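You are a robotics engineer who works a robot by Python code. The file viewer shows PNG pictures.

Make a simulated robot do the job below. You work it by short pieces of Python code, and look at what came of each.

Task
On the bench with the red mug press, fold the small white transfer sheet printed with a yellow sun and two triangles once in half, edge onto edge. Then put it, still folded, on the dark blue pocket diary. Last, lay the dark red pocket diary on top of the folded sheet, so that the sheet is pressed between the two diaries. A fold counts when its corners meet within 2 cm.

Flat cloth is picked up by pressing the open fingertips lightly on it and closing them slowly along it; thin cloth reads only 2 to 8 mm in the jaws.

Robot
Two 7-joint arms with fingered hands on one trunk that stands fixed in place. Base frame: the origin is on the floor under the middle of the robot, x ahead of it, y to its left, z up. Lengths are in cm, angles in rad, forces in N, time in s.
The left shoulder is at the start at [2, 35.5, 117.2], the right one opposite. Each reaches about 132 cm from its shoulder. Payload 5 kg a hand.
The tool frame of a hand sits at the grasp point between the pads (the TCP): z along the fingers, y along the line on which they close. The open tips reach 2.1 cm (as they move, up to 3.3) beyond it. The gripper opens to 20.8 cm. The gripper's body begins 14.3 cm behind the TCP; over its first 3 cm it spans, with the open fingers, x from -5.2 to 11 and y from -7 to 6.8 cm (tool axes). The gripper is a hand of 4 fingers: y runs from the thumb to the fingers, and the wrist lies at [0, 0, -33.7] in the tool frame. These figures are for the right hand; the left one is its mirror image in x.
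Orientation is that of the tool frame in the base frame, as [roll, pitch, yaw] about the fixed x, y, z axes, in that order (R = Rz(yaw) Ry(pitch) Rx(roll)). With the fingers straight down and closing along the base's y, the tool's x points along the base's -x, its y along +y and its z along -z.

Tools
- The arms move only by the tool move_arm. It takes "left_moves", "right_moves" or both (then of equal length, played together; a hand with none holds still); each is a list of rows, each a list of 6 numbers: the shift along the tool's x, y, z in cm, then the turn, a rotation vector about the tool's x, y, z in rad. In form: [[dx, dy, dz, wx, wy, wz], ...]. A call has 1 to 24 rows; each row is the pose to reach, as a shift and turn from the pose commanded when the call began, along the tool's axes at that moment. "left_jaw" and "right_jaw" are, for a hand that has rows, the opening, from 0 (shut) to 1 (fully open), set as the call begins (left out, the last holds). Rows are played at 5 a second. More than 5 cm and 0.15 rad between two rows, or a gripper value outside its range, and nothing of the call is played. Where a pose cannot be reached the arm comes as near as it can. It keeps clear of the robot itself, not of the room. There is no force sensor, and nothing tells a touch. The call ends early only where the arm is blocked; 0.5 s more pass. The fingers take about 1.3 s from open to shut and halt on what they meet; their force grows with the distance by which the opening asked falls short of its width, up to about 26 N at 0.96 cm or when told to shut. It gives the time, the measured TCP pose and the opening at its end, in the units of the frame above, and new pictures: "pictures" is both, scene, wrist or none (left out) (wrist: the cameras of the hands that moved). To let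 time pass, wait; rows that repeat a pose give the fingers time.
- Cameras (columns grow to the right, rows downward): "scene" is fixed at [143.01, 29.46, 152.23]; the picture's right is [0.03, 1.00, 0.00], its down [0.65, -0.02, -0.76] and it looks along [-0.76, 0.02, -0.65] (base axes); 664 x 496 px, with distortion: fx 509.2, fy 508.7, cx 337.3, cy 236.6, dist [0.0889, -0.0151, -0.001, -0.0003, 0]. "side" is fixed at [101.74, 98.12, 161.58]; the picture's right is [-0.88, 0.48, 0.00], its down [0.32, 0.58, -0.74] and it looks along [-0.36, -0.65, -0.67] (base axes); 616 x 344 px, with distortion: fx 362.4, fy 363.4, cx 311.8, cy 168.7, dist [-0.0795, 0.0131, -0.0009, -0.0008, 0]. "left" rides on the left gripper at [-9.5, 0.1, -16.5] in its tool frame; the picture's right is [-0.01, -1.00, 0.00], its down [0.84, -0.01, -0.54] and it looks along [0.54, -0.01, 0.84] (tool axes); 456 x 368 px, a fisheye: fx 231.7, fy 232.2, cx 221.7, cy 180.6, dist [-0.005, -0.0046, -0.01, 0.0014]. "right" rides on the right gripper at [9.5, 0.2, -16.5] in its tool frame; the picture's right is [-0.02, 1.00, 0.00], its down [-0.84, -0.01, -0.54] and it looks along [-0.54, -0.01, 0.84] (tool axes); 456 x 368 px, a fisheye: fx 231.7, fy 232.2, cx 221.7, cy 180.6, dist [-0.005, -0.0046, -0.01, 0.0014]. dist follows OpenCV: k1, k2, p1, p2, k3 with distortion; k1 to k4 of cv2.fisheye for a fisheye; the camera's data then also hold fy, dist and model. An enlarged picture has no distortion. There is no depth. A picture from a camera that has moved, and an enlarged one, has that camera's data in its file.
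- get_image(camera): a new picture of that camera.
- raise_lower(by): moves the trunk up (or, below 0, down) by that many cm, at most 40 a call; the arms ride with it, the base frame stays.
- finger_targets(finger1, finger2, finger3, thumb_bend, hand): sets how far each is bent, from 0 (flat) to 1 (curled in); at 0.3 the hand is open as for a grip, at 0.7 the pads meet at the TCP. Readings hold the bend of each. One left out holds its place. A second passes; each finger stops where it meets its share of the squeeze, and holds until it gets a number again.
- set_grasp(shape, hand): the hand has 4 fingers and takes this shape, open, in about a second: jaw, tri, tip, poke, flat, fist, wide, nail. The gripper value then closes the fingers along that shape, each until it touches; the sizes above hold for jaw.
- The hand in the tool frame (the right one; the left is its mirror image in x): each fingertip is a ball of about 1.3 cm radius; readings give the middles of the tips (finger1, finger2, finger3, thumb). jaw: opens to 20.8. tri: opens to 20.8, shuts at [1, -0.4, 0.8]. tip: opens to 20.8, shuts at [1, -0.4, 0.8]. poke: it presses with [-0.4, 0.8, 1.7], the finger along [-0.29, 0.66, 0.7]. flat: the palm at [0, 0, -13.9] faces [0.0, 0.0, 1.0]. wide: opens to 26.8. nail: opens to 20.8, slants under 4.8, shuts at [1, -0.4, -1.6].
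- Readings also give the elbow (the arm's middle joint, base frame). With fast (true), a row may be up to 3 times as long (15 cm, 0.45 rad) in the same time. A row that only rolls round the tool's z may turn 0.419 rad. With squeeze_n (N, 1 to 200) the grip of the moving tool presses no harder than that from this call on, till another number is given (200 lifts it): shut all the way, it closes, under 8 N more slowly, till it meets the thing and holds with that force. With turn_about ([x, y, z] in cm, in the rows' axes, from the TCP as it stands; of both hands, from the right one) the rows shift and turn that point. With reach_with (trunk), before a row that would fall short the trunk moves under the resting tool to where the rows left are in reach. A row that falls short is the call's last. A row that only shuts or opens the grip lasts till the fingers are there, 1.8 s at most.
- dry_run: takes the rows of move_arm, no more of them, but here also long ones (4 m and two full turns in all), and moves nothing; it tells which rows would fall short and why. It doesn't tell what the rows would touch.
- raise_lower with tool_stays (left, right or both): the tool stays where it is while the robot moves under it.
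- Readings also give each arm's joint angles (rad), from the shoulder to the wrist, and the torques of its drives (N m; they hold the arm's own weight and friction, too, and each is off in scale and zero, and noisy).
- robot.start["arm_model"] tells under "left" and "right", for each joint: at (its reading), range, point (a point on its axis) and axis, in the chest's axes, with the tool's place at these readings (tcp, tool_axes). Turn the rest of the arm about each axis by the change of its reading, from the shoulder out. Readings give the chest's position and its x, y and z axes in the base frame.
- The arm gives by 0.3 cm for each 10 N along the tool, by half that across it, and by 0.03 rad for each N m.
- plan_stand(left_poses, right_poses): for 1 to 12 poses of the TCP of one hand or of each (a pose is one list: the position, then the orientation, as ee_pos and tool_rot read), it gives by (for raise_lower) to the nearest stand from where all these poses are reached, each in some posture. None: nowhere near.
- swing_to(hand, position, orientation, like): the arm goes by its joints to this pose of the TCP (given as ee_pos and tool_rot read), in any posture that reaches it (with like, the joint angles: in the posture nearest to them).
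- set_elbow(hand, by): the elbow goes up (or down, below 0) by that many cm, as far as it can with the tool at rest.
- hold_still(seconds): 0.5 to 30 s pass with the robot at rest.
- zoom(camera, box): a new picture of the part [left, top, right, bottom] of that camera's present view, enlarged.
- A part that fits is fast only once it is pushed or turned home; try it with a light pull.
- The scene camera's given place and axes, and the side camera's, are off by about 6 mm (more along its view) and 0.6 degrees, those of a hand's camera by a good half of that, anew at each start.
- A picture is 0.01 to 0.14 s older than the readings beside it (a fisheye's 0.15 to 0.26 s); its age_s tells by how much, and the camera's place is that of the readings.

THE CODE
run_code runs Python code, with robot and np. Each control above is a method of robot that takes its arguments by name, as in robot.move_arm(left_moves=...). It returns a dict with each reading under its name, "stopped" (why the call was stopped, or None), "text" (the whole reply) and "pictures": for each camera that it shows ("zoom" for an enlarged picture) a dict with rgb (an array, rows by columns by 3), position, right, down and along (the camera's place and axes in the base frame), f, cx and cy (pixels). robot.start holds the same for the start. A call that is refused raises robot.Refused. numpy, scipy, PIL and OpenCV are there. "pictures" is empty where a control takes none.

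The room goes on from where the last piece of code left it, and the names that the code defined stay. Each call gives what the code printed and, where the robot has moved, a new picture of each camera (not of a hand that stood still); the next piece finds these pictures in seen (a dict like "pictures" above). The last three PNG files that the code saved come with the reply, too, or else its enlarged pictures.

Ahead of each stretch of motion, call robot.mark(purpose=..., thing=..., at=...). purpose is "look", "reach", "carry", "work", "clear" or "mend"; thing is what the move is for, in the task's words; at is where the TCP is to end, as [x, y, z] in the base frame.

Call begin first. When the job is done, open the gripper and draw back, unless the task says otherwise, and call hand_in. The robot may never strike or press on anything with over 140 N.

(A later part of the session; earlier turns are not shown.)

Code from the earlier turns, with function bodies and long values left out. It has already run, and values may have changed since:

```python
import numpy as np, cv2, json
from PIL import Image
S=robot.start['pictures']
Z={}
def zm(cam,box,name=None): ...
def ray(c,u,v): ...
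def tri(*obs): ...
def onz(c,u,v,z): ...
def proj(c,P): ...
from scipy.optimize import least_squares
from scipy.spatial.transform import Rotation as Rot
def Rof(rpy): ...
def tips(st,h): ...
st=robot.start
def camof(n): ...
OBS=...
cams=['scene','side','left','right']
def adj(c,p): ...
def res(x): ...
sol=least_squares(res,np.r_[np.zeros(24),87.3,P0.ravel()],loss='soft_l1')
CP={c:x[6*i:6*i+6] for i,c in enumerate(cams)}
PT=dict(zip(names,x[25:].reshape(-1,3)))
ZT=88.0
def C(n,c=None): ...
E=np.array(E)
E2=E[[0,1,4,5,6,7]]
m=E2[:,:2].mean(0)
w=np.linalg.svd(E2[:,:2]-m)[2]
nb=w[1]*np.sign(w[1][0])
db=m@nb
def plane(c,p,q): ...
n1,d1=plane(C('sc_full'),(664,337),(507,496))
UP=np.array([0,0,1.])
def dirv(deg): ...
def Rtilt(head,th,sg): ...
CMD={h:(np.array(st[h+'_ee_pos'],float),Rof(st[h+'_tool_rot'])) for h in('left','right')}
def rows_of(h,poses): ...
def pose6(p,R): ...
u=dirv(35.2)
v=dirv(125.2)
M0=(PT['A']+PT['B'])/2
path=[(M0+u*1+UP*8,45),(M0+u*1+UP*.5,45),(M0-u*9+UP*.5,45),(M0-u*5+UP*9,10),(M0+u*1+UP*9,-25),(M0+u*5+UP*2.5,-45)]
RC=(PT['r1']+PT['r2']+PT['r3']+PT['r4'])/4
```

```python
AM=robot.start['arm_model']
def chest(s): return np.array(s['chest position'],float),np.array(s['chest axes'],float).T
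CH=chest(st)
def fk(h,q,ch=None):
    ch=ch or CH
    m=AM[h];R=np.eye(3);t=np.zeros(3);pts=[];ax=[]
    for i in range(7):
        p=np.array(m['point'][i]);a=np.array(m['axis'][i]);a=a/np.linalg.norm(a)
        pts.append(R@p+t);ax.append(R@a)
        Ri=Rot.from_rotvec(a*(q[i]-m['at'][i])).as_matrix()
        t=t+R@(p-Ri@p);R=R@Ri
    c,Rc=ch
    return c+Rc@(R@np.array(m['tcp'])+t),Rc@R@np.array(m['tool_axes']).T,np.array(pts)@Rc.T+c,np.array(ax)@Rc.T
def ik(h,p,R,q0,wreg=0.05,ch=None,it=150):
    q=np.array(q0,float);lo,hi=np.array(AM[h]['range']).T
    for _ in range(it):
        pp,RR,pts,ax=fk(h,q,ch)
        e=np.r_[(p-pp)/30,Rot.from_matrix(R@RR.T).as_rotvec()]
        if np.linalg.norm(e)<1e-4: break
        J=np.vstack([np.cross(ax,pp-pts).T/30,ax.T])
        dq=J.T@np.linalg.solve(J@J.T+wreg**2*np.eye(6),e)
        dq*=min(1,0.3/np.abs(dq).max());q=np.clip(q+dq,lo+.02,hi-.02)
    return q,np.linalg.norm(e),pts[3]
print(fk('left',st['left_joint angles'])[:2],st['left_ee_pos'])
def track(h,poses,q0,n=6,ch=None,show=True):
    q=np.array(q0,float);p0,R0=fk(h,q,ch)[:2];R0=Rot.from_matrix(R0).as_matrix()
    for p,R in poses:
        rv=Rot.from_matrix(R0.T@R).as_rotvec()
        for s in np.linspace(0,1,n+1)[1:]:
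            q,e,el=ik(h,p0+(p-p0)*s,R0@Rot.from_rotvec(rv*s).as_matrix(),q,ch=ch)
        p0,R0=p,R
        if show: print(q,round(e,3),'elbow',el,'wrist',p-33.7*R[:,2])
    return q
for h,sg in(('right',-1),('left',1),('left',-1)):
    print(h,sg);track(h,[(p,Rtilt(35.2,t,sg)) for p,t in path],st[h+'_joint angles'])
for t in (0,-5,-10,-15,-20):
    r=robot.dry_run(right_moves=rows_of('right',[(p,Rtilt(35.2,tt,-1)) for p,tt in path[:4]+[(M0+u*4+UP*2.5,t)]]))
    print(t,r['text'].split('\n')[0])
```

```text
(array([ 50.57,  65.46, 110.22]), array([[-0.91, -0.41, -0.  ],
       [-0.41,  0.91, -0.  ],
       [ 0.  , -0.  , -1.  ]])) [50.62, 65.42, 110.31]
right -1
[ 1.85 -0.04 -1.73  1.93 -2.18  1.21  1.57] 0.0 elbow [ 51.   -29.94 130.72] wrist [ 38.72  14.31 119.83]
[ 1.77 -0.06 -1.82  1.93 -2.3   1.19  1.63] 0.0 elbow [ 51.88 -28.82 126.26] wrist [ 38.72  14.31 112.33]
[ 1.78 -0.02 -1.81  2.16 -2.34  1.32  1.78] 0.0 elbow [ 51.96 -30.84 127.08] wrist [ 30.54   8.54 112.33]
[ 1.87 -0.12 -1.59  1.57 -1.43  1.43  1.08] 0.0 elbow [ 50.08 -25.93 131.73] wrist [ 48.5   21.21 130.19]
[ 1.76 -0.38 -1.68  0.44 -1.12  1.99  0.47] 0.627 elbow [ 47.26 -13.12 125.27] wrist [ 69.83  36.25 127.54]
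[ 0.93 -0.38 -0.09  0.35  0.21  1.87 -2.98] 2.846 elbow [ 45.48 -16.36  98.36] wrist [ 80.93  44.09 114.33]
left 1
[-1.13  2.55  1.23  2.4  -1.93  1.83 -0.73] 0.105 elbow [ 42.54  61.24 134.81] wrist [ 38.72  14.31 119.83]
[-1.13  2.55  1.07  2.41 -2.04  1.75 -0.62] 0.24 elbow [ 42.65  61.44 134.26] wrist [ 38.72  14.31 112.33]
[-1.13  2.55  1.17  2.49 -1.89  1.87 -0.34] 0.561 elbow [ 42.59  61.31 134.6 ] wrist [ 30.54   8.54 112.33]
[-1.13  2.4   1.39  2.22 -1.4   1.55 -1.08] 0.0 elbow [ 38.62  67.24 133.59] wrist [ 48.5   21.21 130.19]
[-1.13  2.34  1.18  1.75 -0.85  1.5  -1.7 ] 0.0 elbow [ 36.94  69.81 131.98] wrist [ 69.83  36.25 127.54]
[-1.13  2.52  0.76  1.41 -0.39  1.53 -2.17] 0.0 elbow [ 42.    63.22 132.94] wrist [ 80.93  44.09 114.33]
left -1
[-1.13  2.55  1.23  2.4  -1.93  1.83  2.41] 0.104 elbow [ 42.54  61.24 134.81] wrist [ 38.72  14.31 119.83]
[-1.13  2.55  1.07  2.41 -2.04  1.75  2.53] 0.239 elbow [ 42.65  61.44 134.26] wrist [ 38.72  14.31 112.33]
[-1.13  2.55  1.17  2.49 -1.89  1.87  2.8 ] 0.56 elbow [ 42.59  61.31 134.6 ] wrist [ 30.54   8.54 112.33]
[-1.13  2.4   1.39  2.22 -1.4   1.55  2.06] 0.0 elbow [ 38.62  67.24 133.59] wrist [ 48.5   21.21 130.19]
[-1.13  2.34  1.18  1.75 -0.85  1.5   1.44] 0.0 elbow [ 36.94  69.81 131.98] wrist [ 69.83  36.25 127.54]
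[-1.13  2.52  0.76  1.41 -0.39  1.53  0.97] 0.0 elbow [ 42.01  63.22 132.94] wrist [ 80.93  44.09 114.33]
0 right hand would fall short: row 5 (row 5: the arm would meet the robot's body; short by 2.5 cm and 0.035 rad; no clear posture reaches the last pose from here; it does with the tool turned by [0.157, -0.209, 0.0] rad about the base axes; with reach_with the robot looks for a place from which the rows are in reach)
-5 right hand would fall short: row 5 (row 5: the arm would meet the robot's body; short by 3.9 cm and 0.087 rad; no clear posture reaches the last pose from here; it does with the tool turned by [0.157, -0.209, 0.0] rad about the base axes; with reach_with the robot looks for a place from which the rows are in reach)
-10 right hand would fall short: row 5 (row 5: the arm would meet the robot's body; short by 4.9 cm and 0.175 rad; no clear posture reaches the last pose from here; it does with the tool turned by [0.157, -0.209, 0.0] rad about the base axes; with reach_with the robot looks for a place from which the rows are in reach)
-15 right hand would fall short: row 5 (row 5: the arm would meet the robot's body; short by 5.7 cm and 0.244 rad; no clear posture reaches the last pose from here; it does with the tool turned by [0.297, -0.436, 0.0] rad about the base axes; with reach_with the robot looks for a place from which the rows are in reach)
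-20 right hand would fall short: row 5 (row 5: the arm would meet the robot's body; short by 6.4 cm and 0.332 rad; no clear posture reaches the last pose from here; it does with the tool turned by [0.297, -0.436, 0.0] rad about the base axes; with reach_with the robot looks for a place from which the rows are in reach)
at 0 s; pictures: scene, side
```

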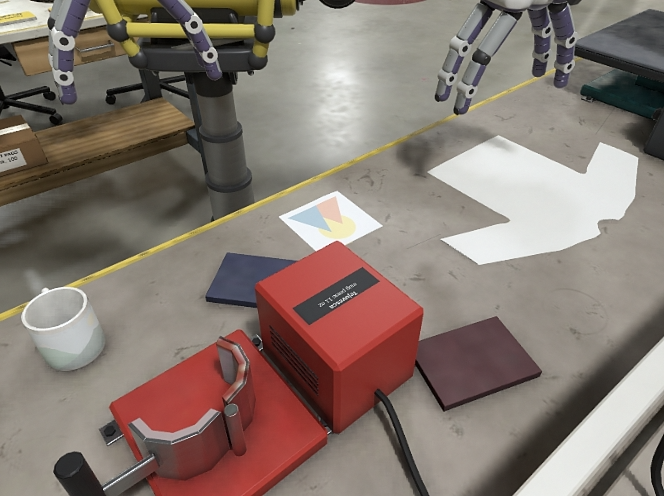

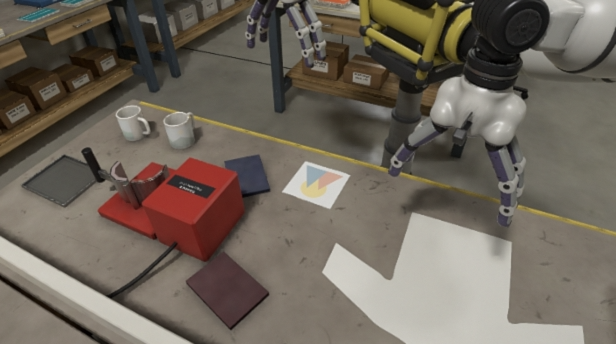

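```python
rng=np.random.default_rng(0)
def sols(h,p,R,n=60,ch=None):
    lo,hi=np.array(AM[h]['range']).T;out=[]
    for _ in range(n):
        q,e,el=ik(h,p,R,lo+(hi-lo)*rng.random(7),ch=ch,it=80)
        if e<1e-3 and all(np.abs(q-o[0]).max()>0.25 for o in out): out.append((q,el))
    return sorted(out,key=lambda o:o[1][2])
for sg in (1,-1):
  for p,t in (path[2],path[5]):
    print('sg',sg,'tilt',t)
    for q,el in sols('left',p,Rtilt(35.2,t,sg),40):
        if q[1]<1.57: print(q,el)
for t in (45,35,25):
    for dv in (0,6):
        print(t,dv,robot.dry_run(left_moves=rows_of('left',[(M0-u*9+v*dv+UP*.5,Rtilt(35.2,t,1))]))['text'].split('\n')[0])
```

```text
sg 1 tilt 45
[ 1.79  0.33 -1.88  2.47 -1.94  1.99 -0.43] [ 50.45  48.85 126.68]
[ 2.13  0.18 -2.14  2.47 -1.82  1.61 -0.31] [ 46.08  41.38 142.46]
[ 2.32  0.04 -2.26  2.47  1.38 -1.38  2.88] [ 41.2   34.85 150.04]
sg 1 tilt -45
[ 1.22  0.72 -1.05  1.41 -1.08  1.99 -1.67] [ 40.6   66.75 105.02]
[ 1.22  0.72 -1.06  1.41  2.07 -1.99  1.47] [ 40.6   66.76 105.05]
[ 1.46  0.78 -1.45  1.41 -0.89  1.82 -1.79] [ 40.69  68.72 113.34]
[ 1.55  0.78 -1.6   1.41  2.32 -1.77  1.31] [ 40.79  68.82 116.37]
[ 1.8   0.74 -1.99  1.41  2.51 -1.64  1.16] [ 41.24  67.47 124.58]
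[ 1.89  0.7  -2.16  1.41 -0.54  1.59 -2.05] [ 41.51  66.12 128.05]
[ 2.08 -0.3   2.55  1.41 -2.33 -1.76 -0.01] [ 46.61  22.69 138.65]
sg -1 tilt 45
[ 1.79  0.33 -1.88  2.47 -1.94  1.99  2.71] [ 50.45  48.85 126.68]
[ 1.79  0.33 -1.88  2.47  1.2  -1.99 -0.43] [ 50.44  48.85 126.7 ]
[ 2.59 -0.22 -2.41  2.47 -1.68  0.97  2.95] [ 30.09  21.76 157.65]
sg -1 tilt -45
[ 1.22  0.72 -1.05  1.41 -1.07  1.99  1.47] [ 40.6   66.75 105.04]
[ 1.22  0.72 -1.06  1.41  2.07 -1.99 -1.67] [ 40.6   66.76 105.05]
[ 1.38  0.77 -1.32  1.41 -0.95  1.87  1.39] [ 40.63  68.36 110.63]
[ 1.75  0.76 -1.91  1.41 -0.67  1.66  1.19] [ 41.13  67.94 122.9 ]
[ 1.98  0.65 -2.32  1.41 -0.44  1.55  1.01] [ 41.84  64.23 131.46]
[ 2.08 -0.3   2.55  1.41  0.82  1.76 -0.01] [ 46.61  22.69 138.64]
45 0 left hand would fall short: row 1 (row 1: joint 1, 2, 4 at its end (1 is at the shoulder); short by 9.0 cm and 0.279 rad; another posture of the arm reaches the last pose; with reach_with the robot looks for a place from which the rows are in reach)
45 6 left hand would fall short: row 1 (row 1: joint 4 at its end (1 is at the shoulder); short by 17.0 cm and 0.593 rad; the last pose is in reach with the trunk moved by -25.0 cm; with reach_with the robot looks for a place from which the rows are in reach)
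35 0 left hand would fall short: row 1 (row 1: joint 1, 2 at its end (1 is at the shoulder); short by 5.5 cm and 0.175 rad; another posture of the arm reaches the last pose; with reach_with the robot looks for a place from which the rows are in reach)
35 6 left hand would fall short: row 1 (row 1: joint 4 at its end (1 is at the shoulder); short by 12.8 cm and 0.436 rad; the last pose is in reach with the trunk moved by -20.0 cm; with reach_with the robot looks for a place from which the rows are in reach)
25 0 left hand would fall short: row 1 (row 1: joint 1, 2 at its end (1 is at the shoulder); short by 1.6 cm and 0.052 rad; another posture of the arm reaches the last pose; with reach_with the robot looks for a place from which the rows are in reach)
25 6 left hand would fall short: row 1 (row 1: joint 2, 4 at its end (1 is at the shoulder); short by 4.4 cm and 0.14 rad; the last pose is in reach with the trunk moved by -10.0 cm; with reach_with the robot looks for a place from which the rows are in reach)
at 0 s; pictures: scene, side
```

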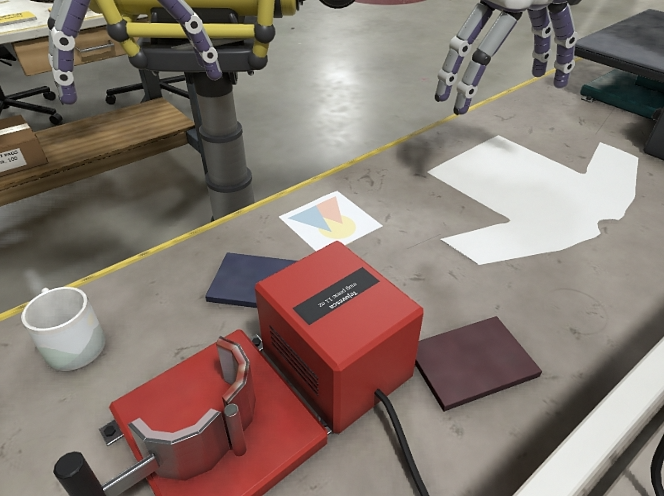

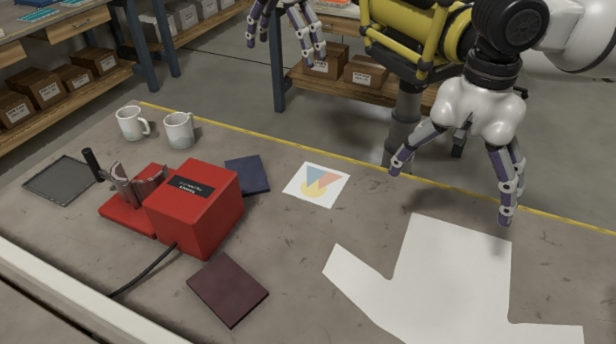

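```python
from scipy.ndimage import map_coordinates
def edge_profile(n,P,Q,N=150):
    c=C(n);g=c['rgb'].astype(float).mean(2);out=[]
    ab=proj(c,[P,Q]);t=(ab[1]-ab[0]);t/=np.linalg.norm(t);nn=np.array([-t[1],t[0]])
    for s in np.linspace(.01,.99,N):
        X=P+(Q-P)*s;p=proj(c,X)[0];dz=(proj(c,X+UP*.1)[0]-p)@nn/.1
        o=np.arange(-14,14,.1);val=map_coordinates(g,[p[1]+o*nn[1],p[0]+o*nn[0]],order=1)
        d=np.abs(np.gradient(val));k=d.argmax();w=d*(np.abs(o-o[k])<1.5)
        out.append((s*15,(o*w).sum()/w.sum()/dz))
    return np.array(out)
zm('scene',[272,178,392,262],'sc_s2');zm('side',[275,152,360,215],'sd_s2')
img=np.full((800,900,3),255,np.uint8)
for i,(a_,b_) in enumerate(('AB','BC','DC','AD')):
    for n,col in(('sc_s2',(255,0,0)),('sd_s2',(0,0,255))):
        e=edge_profile(n,PT[a_],PT[b_])
        for s,z in e: cv2.circle(img,(int(s*60),int(150+200*i-np.clip(z,-.1,.5)*300)),1,col,-1)
    cv2.line(img,(0,150+200*i),(900,150+200*i),(0,0,0));cv2.putText(img,a_+b_,(5,30+200*i),0,.7,(0,0,0))
Image.fromarray(img).save('prof.png')
```

```text
at 0 s; pictures: prof.png
```

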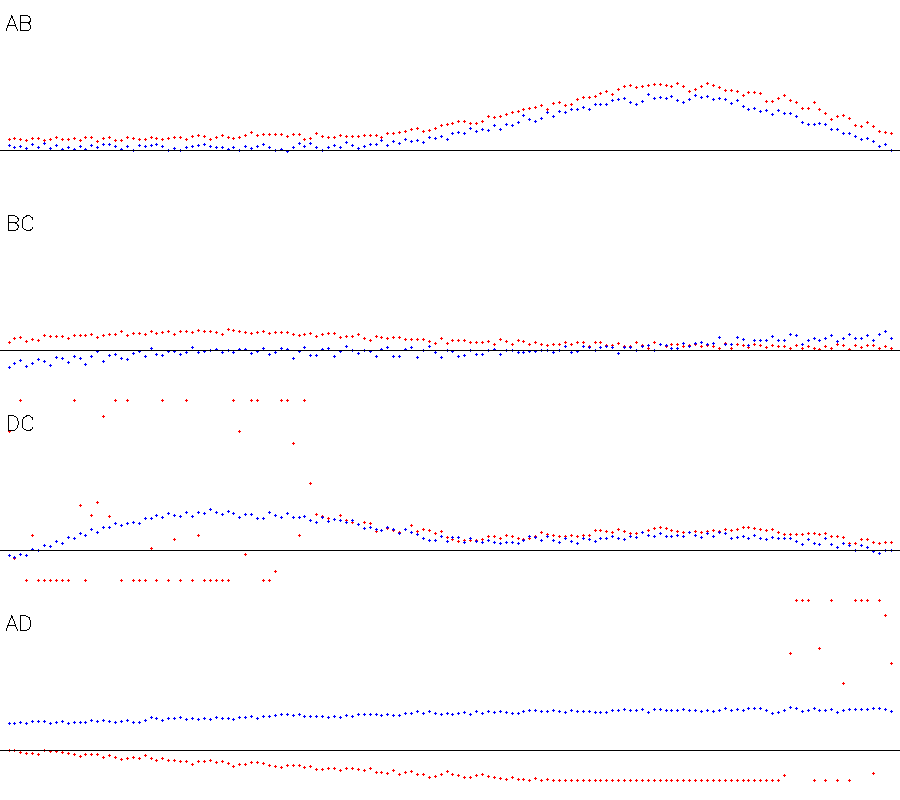

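```python
HB=37.6;U=dirv(HB);V=dirv(HB+90);DB=55.06
def B(a,b,h): return (DB+a)*U+b*V+(ZT+h)*UP
def toB(p): p=np.array(p,float);return np.stack([p@U-DB,p@V,p[...,2]-ZT],-1)
for k in ['A','B','C','D','b1','b2','b4','r1','r2','r3','r4','T1','T3']: print(k,toB(PT[k]))
for px in((140,212),(360,160)):
    o,d=ray(C('r_h'),*px)
    for a_ in(-1,-3): print('handle',toB(o+d*(DB+a_-o@U)/(d@U)))
print('mug',toB(tri((C('sc_full'),55,310),(C('sd_full'),178,118))[0]))
# waiting pose of the right hand
pw,Rw=B(-1,-42,12),Rtilt(HB,40,-1)
print(robot.dry_run(right_moves=rows_of('right',[(pw,Rw),(B(4,-17.5,8),Rtilt(HB,50,-1)),(B(4,-17.5,1.2),Rtilt(HB,50,-1)),(B(-1.3,-17.5,1.2),Rtilt(HB,50,-1))]))['text'])
track('right',[(pw,Rw)],st['right_joint angles'])
pp,Rp=B(7,-13.5,14),Rtilt(35.2,28,1)
q0=np.array([2.13,0.25,-2.1,2.3,-1.7,1.55,-0.5])
qp,e,el=ik('left',pp,Rp,q0);print(qp,e,el)
track('left',[(B(8.4,-13.5,1.2),Rtilt(35.2,35,1)),(B(-1.3,-16,1.2),Rtilt(HB,42,1)),(B(2,-16,9),Rtilt(HB,10,1)),(B(10.5,-16,2.5),Rtilt(HB,-40,1))],qp)
qs=np.array(st['left_joint angles'])
for s in np.linspace(0,1,9):
    p,R,pts,_=fk('left',qs+(qp-qs)*s);print(round(s,2),p,R[:,2],pts[3])
```

```text
A [  6.82 -20.71   0.04]
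B [ 7.49 -5.77  0.1 ]
C [22.47 -6.41  0.04]
D [ 21.84 -21.31   0.08]
b1 [ 10.94 -34.82   1.28]
b2 [ 18.18 -43.12   1.35]
b4 [ 23.09 -24.45   1.26]
r1 [51.57 -9.37  1.21]
r2 [ 61.89 -12.85   1.19]
r3 [ 56.86 -28.     1.22]
r4 [ 46.47 -24.49   1.28]
T1 [14.94 14.66  0.18]
T3 [32.49 -0.85  0.17]
handle [ -1.   -56.17 -13.3 ]
handle [ -3.   -53.61  -7.  ]
handle [ -1.   -43.11 -12.95]
handle [ -3.   -41.97  -6.69]
mug [ 13.63 -62.66   8.89]
every row is in reach
right fingertips at the last pose, as now bent (base frame): [[49.7, 12.5, 79.7], [46.1, 17.1, 79.7], [58.0, 26.2, 97.4], [61.5, 21.6, 97.6]]
[ 1.71  0.58 -1.53  2.12 -1.98  1.18  0.99] 0.0 elbow [ 46.24 -60.37 123.53] wrist [ 51.29 -13.51 125.82]
[ 2.31  0.62 -2.01  2.27 -1.51  1.49 -1.  ] 8.924241315148028e-07 [ 35.21  62.25 145.46]
[ 2.15  0.51 -2.17  2.35 -1.85  1.45 -0.73] 0.0 elbow [ 41.73  57.61 140.63] wrist [ 42.72  16.88 116.81]
[ 2.11  0.21 -2.08  2.37 -1.76  1.61 -0.4 ] 0.0 elbow [ 46.38  43.02 141.48] wrist [ 34.49   6.37 114.24]
[ 2.14  0.65 -1.91  2.16 -1.34  1.43 -1.06] 0.0 elbow [ 38.8   63.45 139.14] wrist [ 50.33  18.57 130.19]
[ 1.74  0.76 -1.85  1.49 -0.76  1.59 -1.82] 0.0 elbow [ 41.06  68.04 122.81] wrist [ 78.87  40.54 116.32]
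0.0 [ 50.57  65.46 110.22] [-0. -0. -1.] [  6.88  82.13 137.65]
0.12 [ 48.72  66.98 104.83] [ 0.05 -0.13 -0.99] [  2.99  85.18 129.31]
0.25 [49.84 62.74 99.43] [ 0.07 -0.25 -0.97] [  4.14  86.47 120.75]
0.38 [52.75 54.16 96.23] [ 0.08 -0.34 -0.94] [  9.77  85.97 114.42]
0.5 [55.4  43.52 95.73] [ 0.07 -0.36 -0.93] [ 18.21  83.75 112.23]
0.62 [56.47 33.44 96.86] [ 0.07 -0.31 -0.95] [ 27.13  79.99 115.04]
0.75 [56.24 26.39 98.17] [ 0.12 -0.17 -0.98] [ 34.1   74.96 122.53]
0.88 [56.18 24.08 99.4 ] [ 0.24  0.03 -0.97] [ 37.17  68.95 133.35]
1.0 [ 57.41  27.17 102.  ] [ 0.38  0.27 -0.88] [ 35.21  62.25 145.46]
at 0 s; pictures: scene, side
```

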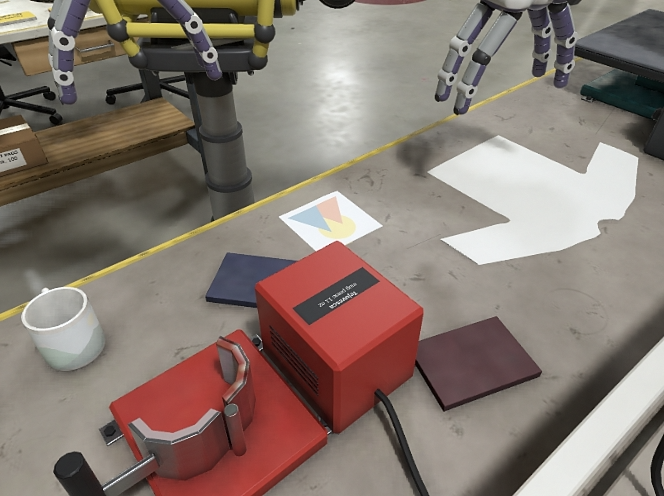

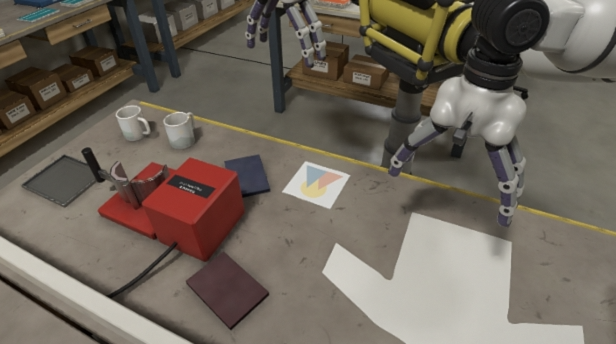

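```python
def slerp(R0,R1,s): return R0@Rot.from_rotvec(Rot.from_matrix(R0.T@R1).as_rotvec()*s).as_matrix()
def interp(h,way,dp=4.0,dr=0.13,ease=True):
    pts=[CMD[h]]+[(np.array(p,float),R) for p,R in way]
    L=[max(np.linalg.norm(b[0]-a[0])/dp,Rot.from_matrix(a[1].T@b[1]).magnitude()/dr,1e-6) for a,b in zip(pts,pts[1:])]
    cum=np.r_[0,np.cumsum(L)];n=max(1,int(np.ceil(cum[-1])))
    if ease and n>=3:
        w=np.r_[.55,np.ones(n-1),.45];ss=np.cumsum(w)/w.sum()*cum[-1]
    else: ss=np.linspace(0,cum[-1],n+1)[1:]
    out=[]
    for s in ss:
        i=min(np.searchsorted(cum,s-1e-9)-1,len(L)-1);i=max(i,0);f=(s-cum[i])/L[i]
        out.append((pts[i][0]+(pts[i+1][0]-pts[i][0])*f,slerp(pts[i][1],pts[i+1][1],f)))
    return out
LAST=dict(st)
def report(r,hs):
    global LAST
    LAST=r
    print('t',r['clock'],'stopped:',r['stopped'])
    for h in hs:
        p=np.array(r[h+'_ee_pos']);R=Rof(r[h+'_tool_rot'])
        print(h,'B',toB(p),'err B',toB(p)-toB(CMD[h][0]),'roterr',np.round(Rot.from_matrix(CMD[h][1].T@R).as_rotvec(),3).tolist(),'open',r[h+'_opening'],'bend',r[h+'_bend'])
        print('  q',r[h+'_joint angles'],'tau',r[h+'_joint torques'],'elbow',r[h+'_elbow'])
        print('  tips tool',r[h+'_fingertips'],'\n  tips B',np.round(toB(tips(r,h)),2).tolist())
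def play(poses,jaws={},quiet=False,**kw):
    n=max(len(p) for p in poses.values())
    poses={h:p+[p[-1]]*(n-len(p)) for h,p in poses.items()}
    for i in range(0,n,24):
        a={h+'_moves':rows_of(h,p[i:i+24]) for h,p in poses.items()}
        if i==0: a.update({h+'_jaw':j for h,j in jaws.items()})
        r=robot.move_arm(**a,**kw)
        for h,p in poses.items(): CMD[h]=p[i:i+24][-1]
        if r['stopped']: print(r['text']);break
    if not quiet: report(r,poses)
    return r
def go(h,way,jaw=None,dp=4.0,dr=0.13,ease=True,**kw):
    return play({h:interp(h,way,dp,dr,ease)},{} if jaw is None else {h:jaw},**kw)
def mark(purpose,thing,at): robot.mark(purpose=purpose,thing=thing,at=[float(a) for a in at])
pp,Rp=B(6,-13.5,19),Rtilt(35.2,26,1)
qp,e,el=ik('left',pp,Rp,[2.2,0.6,-2.0,2.25,-1.5,1.5,-1.0]);print(qp,e,el)
for s in np.linspace(0,1,9):
    p,R,pts,_=fk('left',qs+(qp-qs)*s);print(round(s,2),p,R[:,2],pts[3])
mark('reach','transfer sheet',pw)
r=go('right',[(pw,Rw)])
if not r['stopped']:
    mark('reach','transfer sheet',pp)
    r=robot.swing_to(hand='left',position=list(map(float,pp)),orientation=pose6(pp,Rp)[3:],like=list(map(float,qp)))
    CMD['left']=(pp,Rp);report(r,['left']);print(r['text'])
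```

```text
[ 2.33  0.64 -1.91  2.22 -1.41  1.56 -1.07] 1.2736602605316335e-06 [ 34.09  63.28 145.75]
0.0 [ 50.57  65.46 110.22] [-0. -0. -1.] [  6.88  82.13 137.65]
0.12 [ 48.63  66.88 105.7 ] [ 0.05 -0.13 -0.99] [  2.92  85.13 129.52]
0.25 [ 49.62  62.91 101.11] [ 0.08 -0.26 -0.96] [  3.93  86.45 121.13]
0.38 [52.42 54.84 98.59] [ 0.08 -0.35 -0.93] [  9.37  86.05 114.93]
0.5 [55.09 44.72 98.66] [ 0.07 -0.38 -0.92] [ 17.61  84.   112.79]
0.62 [ 56.29  34.93 100.37] [ 0.07 -0.33 -0.94] [ 26.35  80.45 115.58]
0.75 [ 56.13  27.7  102.33] [ 0.11 -0.2  -0.97] [ 33.18  75.63 123.02]
0.88 [ 55.88  24.67 104.15] [ 0.22  0.01 -0.98] [ 36.13  69.82 133.75]
1.0 [ 56.61  26.56 107.  ] [ 0.36  0.25 -0.9 ] [ 34.09  63.28 145.75]
t 3.6 stopped: None
right B [ -1.03 -41.85  11.96] err B [-0.03  0.15 -0.04] roterr [0.0, 0.001, -0.003] open 20.78 bend [0.3, 0.3, 0.3, 0.3]
  q [1.749, 0.579, -1.571, 2.115, -1.969, 1.155, 1.0] tau [67.81, -2.22, 23.45, -6.78, -3.27, -1.54, -0.92] elbow [46.05, -60.39, 124.74]
  tips tool [[2.85, 11.7, 0.88], [-2.9, 11.61, 0.93], [-2.92, -11.6, 0.9], [2.95, -11.71, 0.77]] 
  tips B [[-9.42, -44.74, 3.77], [-9.33, -38.99, 3.77], [8.43, -38.89, 18.72], [8.44, -44.76, 18.91]]
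t 13.7 stopped: None
left B [  5.94 -13.54  19.03] err B [-0.06 -0.04  0.03] roterr [0.002, 0.0, 0.001] open 20.79 bend [0.3, 0.3, 0.3, 0.3]
  q [2.276, 0.658, -1.857, 2.224, -1.429, 1.604, -1.065] tau [43.25, -6.81, 21.76, -13.42, -1.86, 0.95, 0.09] elbow [35.35, 63.56, 143.84]
  tips tool [[-2.89, 11.69, 0.81], [2.95, 11.73, 0.8], [2.84, -11.63, 0.86], [-2.95, -11.74, 0.86]] 
  tips B [[16.68, -16.9, 23.4], [16.96, -11.07, 23.43], [-4.02, -10.26, 13.18], [-4.37, -16.04, 13.13]]
clock: 13.7
left_ee_pos: [56.59, 26.49, 107.03]
left_tool_rot: [2.69, -0.001, 2.184]
left_opening: 20.79
left_shape: jaw
left_bend: [0.3, 0.3, 0.3, 0.3]
left_fingertips: [[-2.89, 11.69, 0.81], [2.95, 11.73, 0.8], [2.84, -11.63, 0.86], [-2.95, -11.74, 0.86]]
left_joint angles: [2.276, 0.658, -1.857, 2.224, -1.429, 1.604, -1.065]
left_joint torques: [43.25, -6.81, 21.76, -13.42, -1.86, 0.95, 0.09]
left_elbow: [35.35, 63.56, 143.84]
right_ee_pos: [68.53, -0.15, 100.15]
right_tool_rot: [-2.444, -0.001, -0.918]
right_opening: 20.78
right_shape: jaw
right_bend: [0.3, 0.3, 0.3, 0.3]
right_fingertips: [[3.0, 11.79, 0.81], [-2.9, 11.65, 0.79], [-2.91, -11.69, 0.75], [2.95, -11.71, 0.77]]
right_joint angles: [1.744, 0.579, -1.571, 2.117, -1.974, 1.155, 1.007]
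right_joint torques: [68.69, -4.57, 23.67, -7.26, -3.34, -1.44, -0.63]
right_elbow: [46.04, -60.65, 125.01]
trunk travel left (down, up): [-55.0, 7.1]
chest position: [0.04, -0.04, 117.33]
chest axes: [[1.0, 0.0, -0.0014], [0.0, 1.0, 0.0002], [0.0014, -0.0002, 1.0]]
at 14 s; pictures: scene, right, left, side
```

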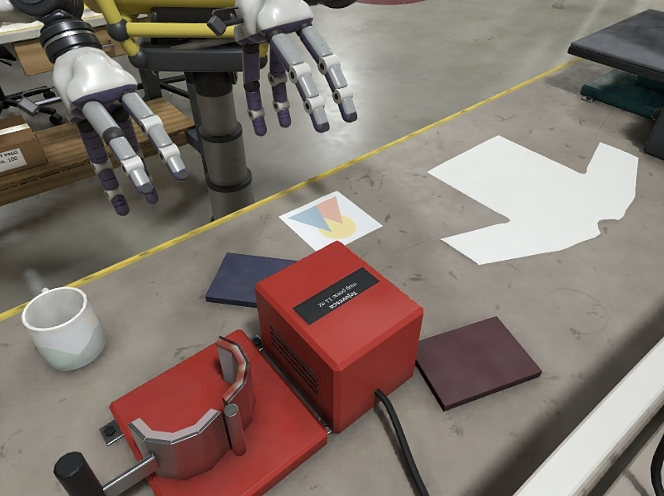

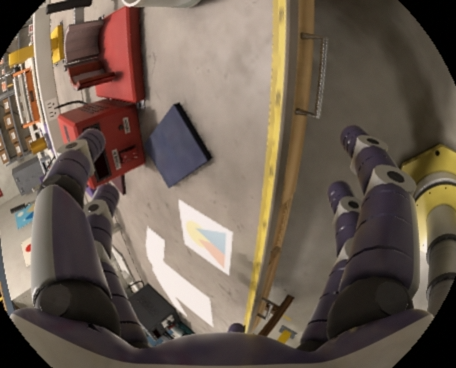

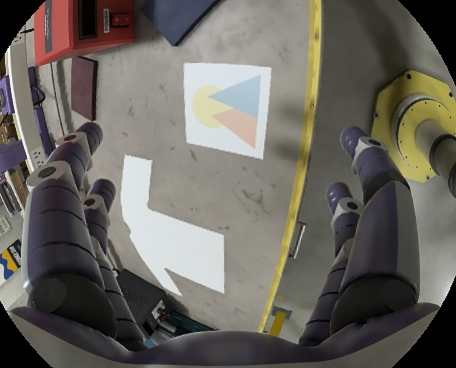

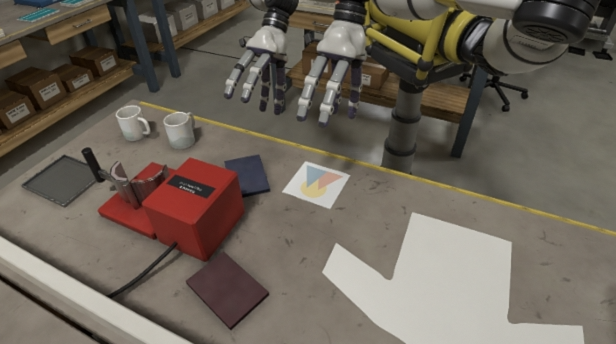

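```python
zm('left',[170,45,335,178],'l_s3');zm('right',[160,175,285,290],'r_s3');zm('right',[135,90,235,200],'r_b3')
way=[(B(8.4,-13.5,1.2),Rtilt(35.2,35,1)),(B(-1.3,-16,1.2),Rtilt(HB,42,1)),(B(0,-16,6),Rtilt(HB,25,1)),(B(2,-16,9),Rtilt(HB,5,1)),(B(7,-16,7),Rtilt(HB,-20,1)),(B(10.5,-16,2.5),Rtilt(HB,-40,1))]
print(robot.dry_run(left_moves=rows_of('left',way))['text'])
```

```text
every row is in reach
left fingertips at the last pose, as now bent (base frame): [[70.2, 30.2, 82.4], [66.6, 34.8, 82.4], [52.4, 23.8, 97.4], [56.0, 19.2, 97.4]]
at 14 s; pictures: scene, side, 053_zoom.png, 054_zoom.png, 055_zoom.png
```

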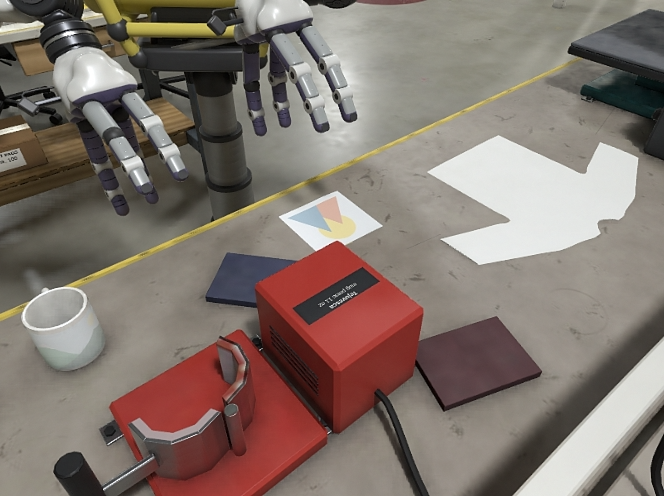

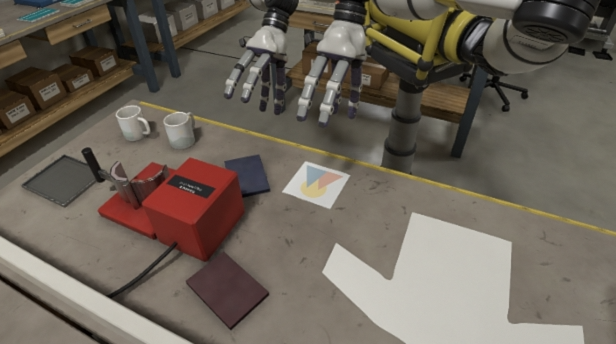

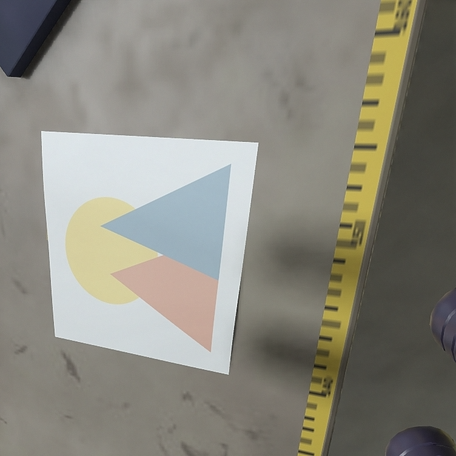

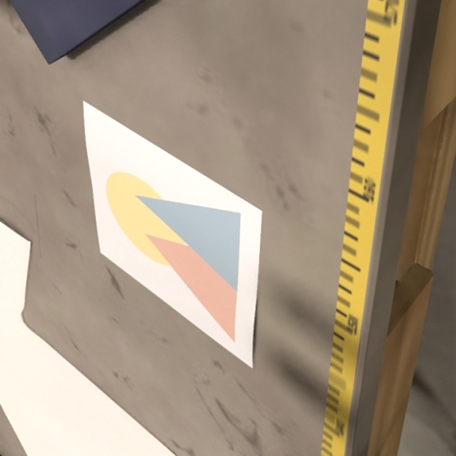

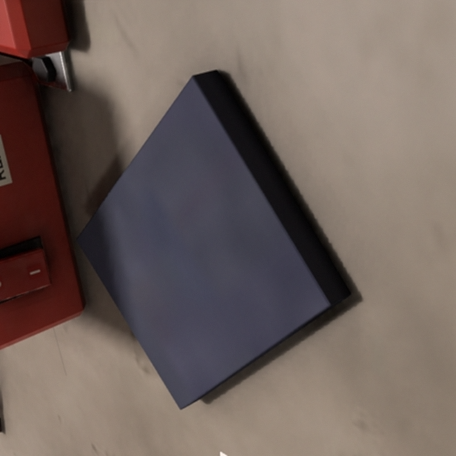

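```python
print(Z['l_sheet']['along'],S['left']['along'],Z['r_blue']['along'],S['right']['along'])
for k,o in {'A':[('l_s3',258,143),('r_s3',262,211)],'B':[('l_s3',229,374),('r_s3',252,367)],'C':[('l_s3',55,336.5),('r_s3',101,252)],'D':[('l_s3',41,131),('r_s3',83,100)],
 'bt':[('l_s3',100,226),('r_s3',135,195)],'pt':[('l_s3',110,274),('r_s3',146,235)],'bb':[('l_s3',231,164),('r_s3',240.5,213)],
 'b1':[('r_b3',331,304)],'b2':[('r_b3',193,76)],'b4':[('r_b3',181,408),('r_s3',49,64)]}.items(): OBS[k]+=o
OBS['b3']=[('r_b3',76,238),('r_blue',211,297)]
OBS['b1b']=[('r_b3',350,294),('r_blue',135,95)]
names=list(OBS)
def solveBA():
    global CP,PT,sol
    P0=np.array([tri(*[(Z[n],u_,v_) for n,u_,v_ in OBS[k]])[0] for k in names])
    sol=least_squares(res,np.r_[np.zeros(24),88,P0.ravel()],loss='soft_l1')
    x=sol.x;CP={c:x[6*i:6*i+6] for i,c in enumerate(cams)};PT=dict(zip(names,x[25:].reshape(-1,3)))
    print('cost',sol.cost,len(sol.fun),'zt',x[24],np.sqrt(np.linalg.inv(sol.jac.T@sol.jac)[24,24]))
    for c in cams: print(c,CP[c][:3],np.degrees(CP[c][3:]))
solveBA()
for k in names: print(k,toB(PT[k]))
for a_,b_ in ('AB','BC','CD','DA'): print(a_,b_,np.linalg.norm(PT[a_]-PT[b_]))
for n,px in(('l_s3',(418,0)),('l_s3',(364,228)),('l_s3',(322,440)),('r_s3',(407,0)),('r_s3',(344,456)),('sc_bedge',(0,357)),('sc_bedge',(664,57)),('sd_sheet',(130,0)),('sd_sheet',(605,123))): print(n,toB(onz(C(n),*px,sol.x[24])))
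```

```text
[-0.49 -0.23 -0.84] [-0.49 -0.23 -0.84] [ 0.49  0.22 -0.84] [ 0.49  0.22 -0.84]
cost 20.40656319210882 237 zt 88.07203050259223 0.07334383994908071
scene [ 0.35  0.38 -0.14] [-0.01  0.51  0.09]
side [-0.04 -0.12  0.18] [ 0.3  -0.03  0.09]
left [-0.08 -0.07  0.15] [ 0.06  0.19 -0.16]
right [-0.01 -0.12  0.  ] [ 0.16 -0.12 -0.09]
A [  6.92 -20.7    0.15]
B [ 7.55 -5.81  0.17]
C [22.51 -6.4   0.14]
D [ 21.9  -21.33   0.16]
bt [ 17.63 -15.48   0.23]
pt [ 16.99 -12.18   0.19]
bb [  8.46 -19.58   0.16]
mid [  8.85 -12.6    0.27]
tape [ 22.35 -14.18   0.09]
b1 [ 11.07 -34.79   1.41]
b2 [ 18.25 -43.05   1.44]
b4 [ 23.18 -24.41   1.39]
b4b [ 23.02 -24.55   0.08]
r1 [51.57 -9.35  1.31]
r2 [ 61.87 -12.81   1.28]
r2b [ 61.91 -12.89   0.09]
r3 [ 56.86 -27.93   1.32]
r4 [ 46.52 -24.45   1.42]
T1 [14.98 14.61  0.28]
T2 [15.06 40.3   0.3 ]
T3 [32.51 -0.85  0.26]
T4 [41.66 -0.88  0.25]
T5 [32.75 55.61  0.25]
T6 [41.93 55.49  0.21]
b3 [ 30.49 -32.63   1.34]
b1b [ 11.02 -34.82   0.24]
A B 14.911113012122764
B C 14.969635923066594
C D 14.936404366671535
D A 14.995654484145948
l_s3 [  0.01 -26.65   0.07]
l_s3 [  0.38 -16.45   0.07]
l_s3 [ 0.35 -1.91  0.07]
r_s3 [ -0.1  -36.65   0.07]
r_s3 [ 0.22 -3.47  0.07]
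sc_bedge [  0.11 -25.51   0.07]
sc_bedge [ 0.03 14.15  0.07]
sd_sheet [  0.4  -33.41   0.07]
sd_sheet [-0.09  4.02  0.07]
at 14 s; pictures: none, as the robot has not moved
```

```python
mark('reach','transfer sheet',B(8.5,-13.4,1.3))
r=robot.finger_targets(finger1=0.7,finger2=0.7,finger3=0.22,thumb_bend=0.22,hand='left')
report(r,['left'])
```

```text
t 15.0 stopped: None
left B [  5.96 -13.52  19.01] err B [-0.04 -0.02  0.01] roterr [0.002, -0.001, 0.001] open 18.68 bend [0.46, 0.46, 0.22, 0.31]
  q [2.276, 0.658, -1.857, 2.225, -1.429, 1.604, -1.063] tau [42.73, -7.71, 22.63, -13.33, -1.94, 0.58, 0.29] elbow [35.35, 63.56, 143.84]
  tips tool [[-2.9, 7.07, 1.74], [2.88, 7.11, 1.68], [2.88, -13.01, 0.27], [-2.84, -13.0, 0.18]] 
  tips B [[12.95, -16.72, 20.53], [13.21, -10.95, 20.6], [-5.49, -10.15, 13.09], [-5.77, -15.87, 13.18]]
at 15 s; pictures: scene, left, side
```

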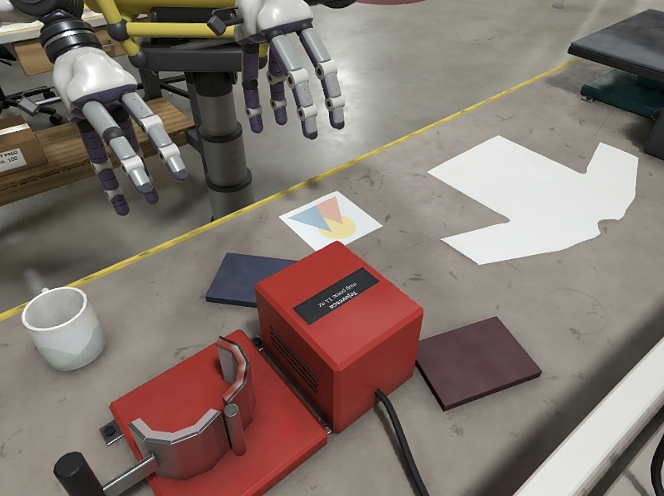

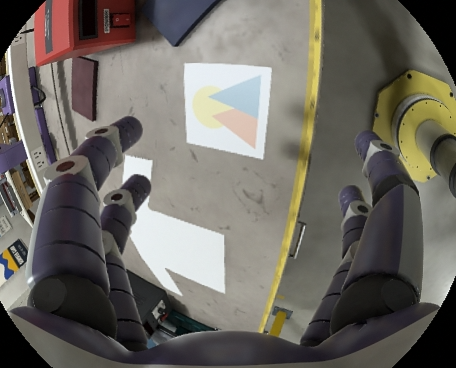

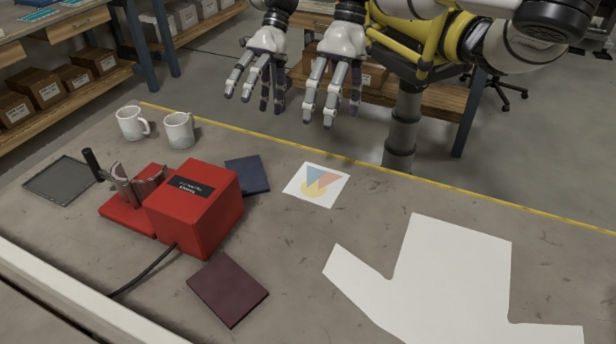

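```python
print(r['text'])
g=robot.get_image(camera='left');print(g['text']);print(g.keys())
```

```text
clock: 15.0
left_ee_pos: [56.6, 26.52, 107.01]
left_tool_rot: [2.69, 0.001, 2.184]
left_opening: 18.68
left_shape: fingers
left_bend: [0.46, 0.46, 0.22, 0.31]
left_fingertips: [[-2.9, 7.07, 1.74], [2.88, 7.11, 1.68], [2.88, -13.01, 0.27], [-2.84, -13.0, 0.18]]
left_joint angles: [2.276, 0.658, -1.857, 2.225, -1.429, 1.604, -1.063]
left_joint torques: [42.73, -7.71, 22.63, -13.33, -1.94, 0.58, 0.29]
left_elbow: [35.35, 63.56, 143.84]
right_ee_pos: [68.54, -0.14, 100.14]
right_tool_rot: [-2.444, -0.001, -0.918]
right_opening: 20.78
right_shape: jaw
right_bend: [0.3, 0.3, 0.3, 0.3]
right_fingertips: [[3.0, 11.79, 0.81], [-2.9, 11.65, 0.79], [-2.91, -11.69, 0.75], [2.95, -11.71, 0.77]]
right_joint angles: [1.744, 0.579, -1.571, 2.117, -1.974, 1.155, 1.007]
right_joint torques: [67.3, -4.13, 23.21, -6.77, -3.32, -1.28, -0.49]
right_elbow: [46.04, -60.65, 125.01]
trunk travel left (down, up): [-55.0, 7.1]
chest position: [0.06, -0.02, 117.33]
chest axes: [[1.0, 0.0, -0.0016], [0.0, 1.0, 0.0], [0.0016, 0.0, 1.0]]
taken
dict_keys(['stopped', 'text', 'taken', 'pictures'])
at 15 s; pictures: none, as the robot has not moved
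```

```python
R1=Rtilt(35.2,30,1)
mark('reach','transfer sheet',B(8.5,-13.4,1.4))
r=go('left',[(B(7.3,-13.4,6),R1)])
```

```text
t 16.6 stopped: None
left B [  7.2  -13.35   5.97] err B [-0.1   0.05 -0.03] roterr [-0.004, -0.0, -0.001] open 13.89 bend [0.7, 0.7, 0.22, 0.26]
  q [2.131, 0.609, -2.007, 2.33, -1.716, 1.529, -0.871] tau [46.7, -4.86, 20.84, -8.04, -1.67, 1.52, 0.08] elbow [39.85, 61.71, 138.75]
  tips tool [[-2.91, 1.25, 0.8], [2.87, 1.29, 0.84], [2.92, -13.0, 0.23], [-2.97, -14.07, -0.15]] 
  tips B [[8.57, -16.32, 5.91], [8.86, -10.55, 5.89], [-3.78, -9.99, -0.78], [-5.14, -15.83, -0.98]]
at 17 s; pictures: scene, left, side
```

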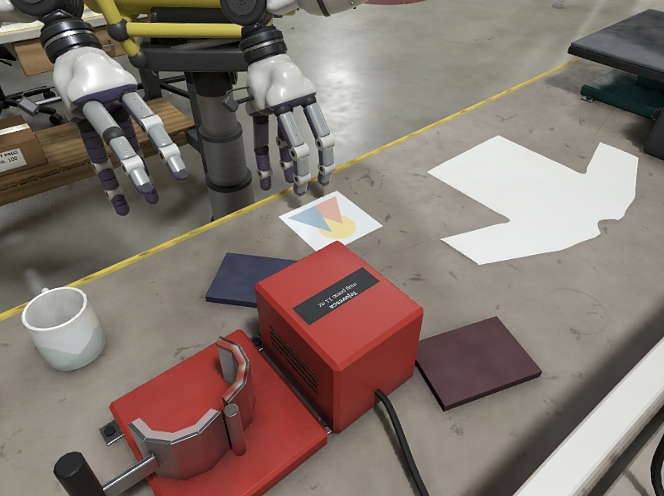

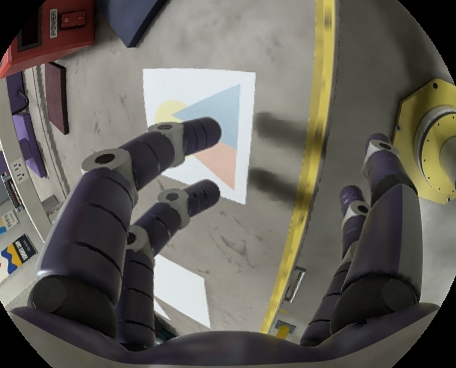

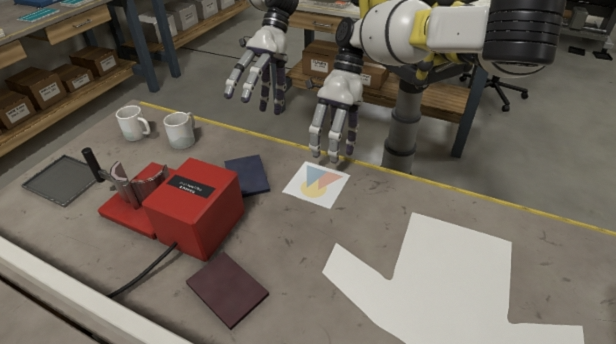

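```python
def at_ball(c,R,sg=1): return np.array(c)-R@np.array([0,1.3*sg,0.8])
p1=at_ball(B(10.0,-13.4,2.4),R1);p2=at_ball(B(10.0,-13.4,1.25),R1)
mark('reach','transfer sheet',p2)
r=play({'left':interp('left',[(p1,R1)],dp=2.0,ease=False)+[(p1+(p2-p1)*s,R1) for s in(.5,.8,1)]})
zm('left',[130,50,350,230],'l_t')
```

```text
t 17.9 stopped: None
left B [  8.55 -13.42   1.43] err B [ 0.08 -0.09  0.14] roterr [-0.007, -0.002, -0.002] open 13.98 bend [0.7, 0.7, 0.22, 0.26]
  q [2.072, 0.607, -2.063, 2.325, -1.812, 1.497, -0.843] tau [43.3, -4.1, 19.89, -5.65, -0.95, 0.62, 0.31] elbow [41.28, 61.87, 136.87]
  tips tool [[-2.91, 1.25, 0.8], [2.87, 1.29, 0.84], [2.92, -13.0, 0.23], [-2.97, -14.07, -0.15]] 
  tips B [[9.92, -16.39, 1.38], [10.21, -10.62, 1.35], [-2.41, -10.07, -5.36], [-3.77, -15.91, -5.55]]
at 18 s; pictures: scene, left, side, 064_zoom.png
```

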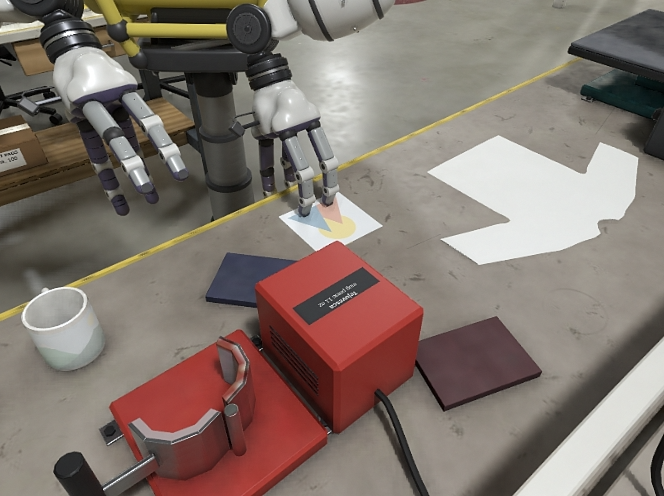

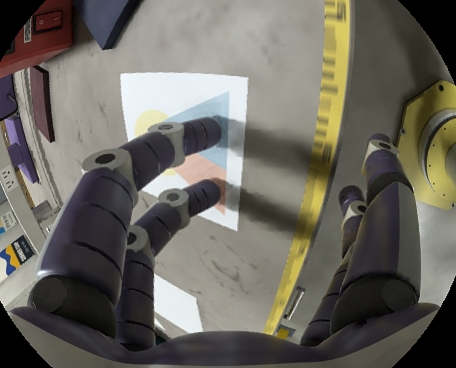

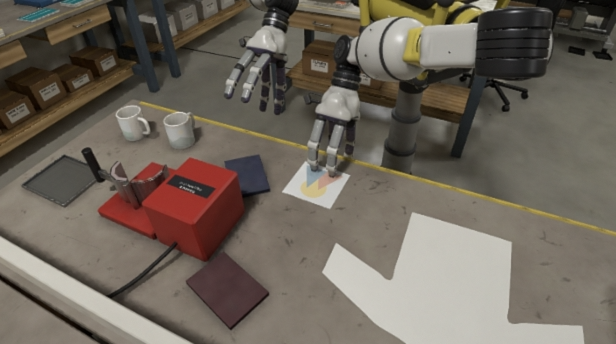

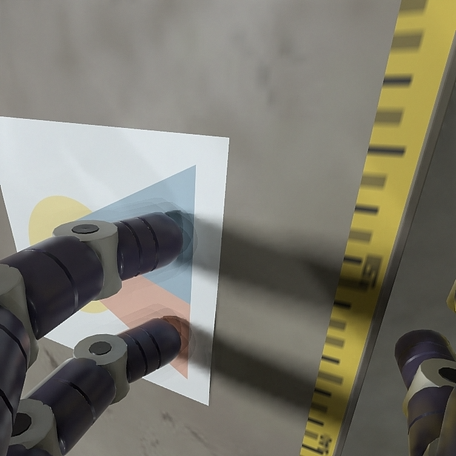

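```python
def dragpose(s,h=1.25):
    R=Rtilt(35.2+(HB-35.2)*s,30+12*s,1)
    return at_ball(B(10+(0.35-10)*s,-13.4+(-16+13.4)*s,h),R),R
mark('work','transfer sheet',dragpose(1)[0])
r=play({'left':[dragpose(s) for s in(.04,.11,.2,.3,.4,.5)]})
```

```text
t 19.5 stopped: None
left B [  3.57 -14.58   1.39] err B [-0.08  0.09  0.26] roterr [-0.011, 0.002, 0.002] open 13.94 bend [0.7, 0.7, 0.22, 0.26]
  q [2.054, 0.433, -2.053, 2.37, -1.831, 1.595, -0.616] tau [42.17, 1.66, 19.82, -5.6, -1.6, 1.69, 0.18] elbow [44.95, 54.06, 137.95]
  tips tool [[-2.91, 1.23, 0.9], [2.89, 1.22, 0.77], [2.92, -13.0, 0.23], [-2.97, -14.07, -0.15]] 
  tips B [[5.03, -17.52, 1.39], [5.07, -11.72, 1.51], [-6.66, -11.42, -6.55], [-7.87, -17.29, -6.9]]
at 19 s; pictures: scene, left, side
```

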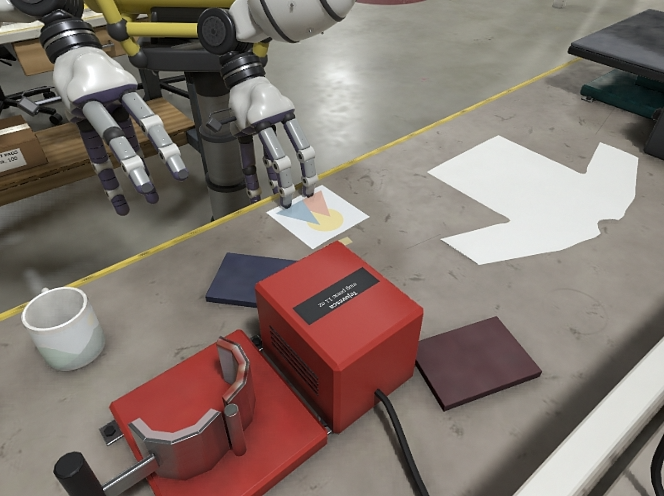

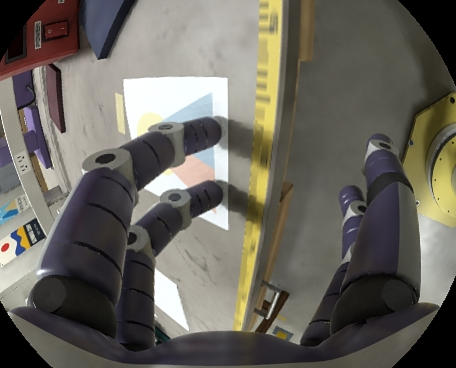

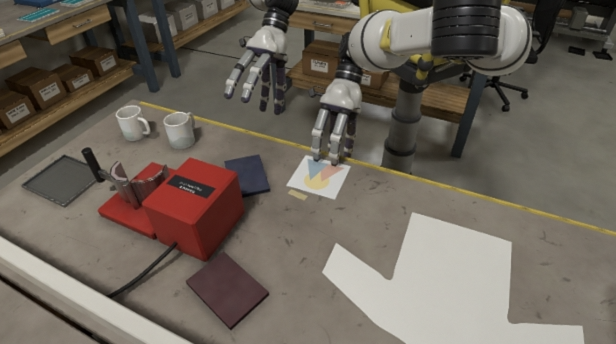

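```python
zm('left',[105,55,305,250],'l_t');zm('scene',[255,170,385,262],'sc_t');zm('right',[165,170,295,290],'r_t')
def quad(n,thr=None,seed=None):
    c=C(n);rgb=c['rgb'].astype(int)
    return c
def pb(n,pts,h=0.15):
    for p in pts: print(n,p,toB(onz(C(n),*p,ZT+h)))
```

```text
at 19 s; pictures: 068_zoom.png, 069_zoom.png, 070_zoom.png
```

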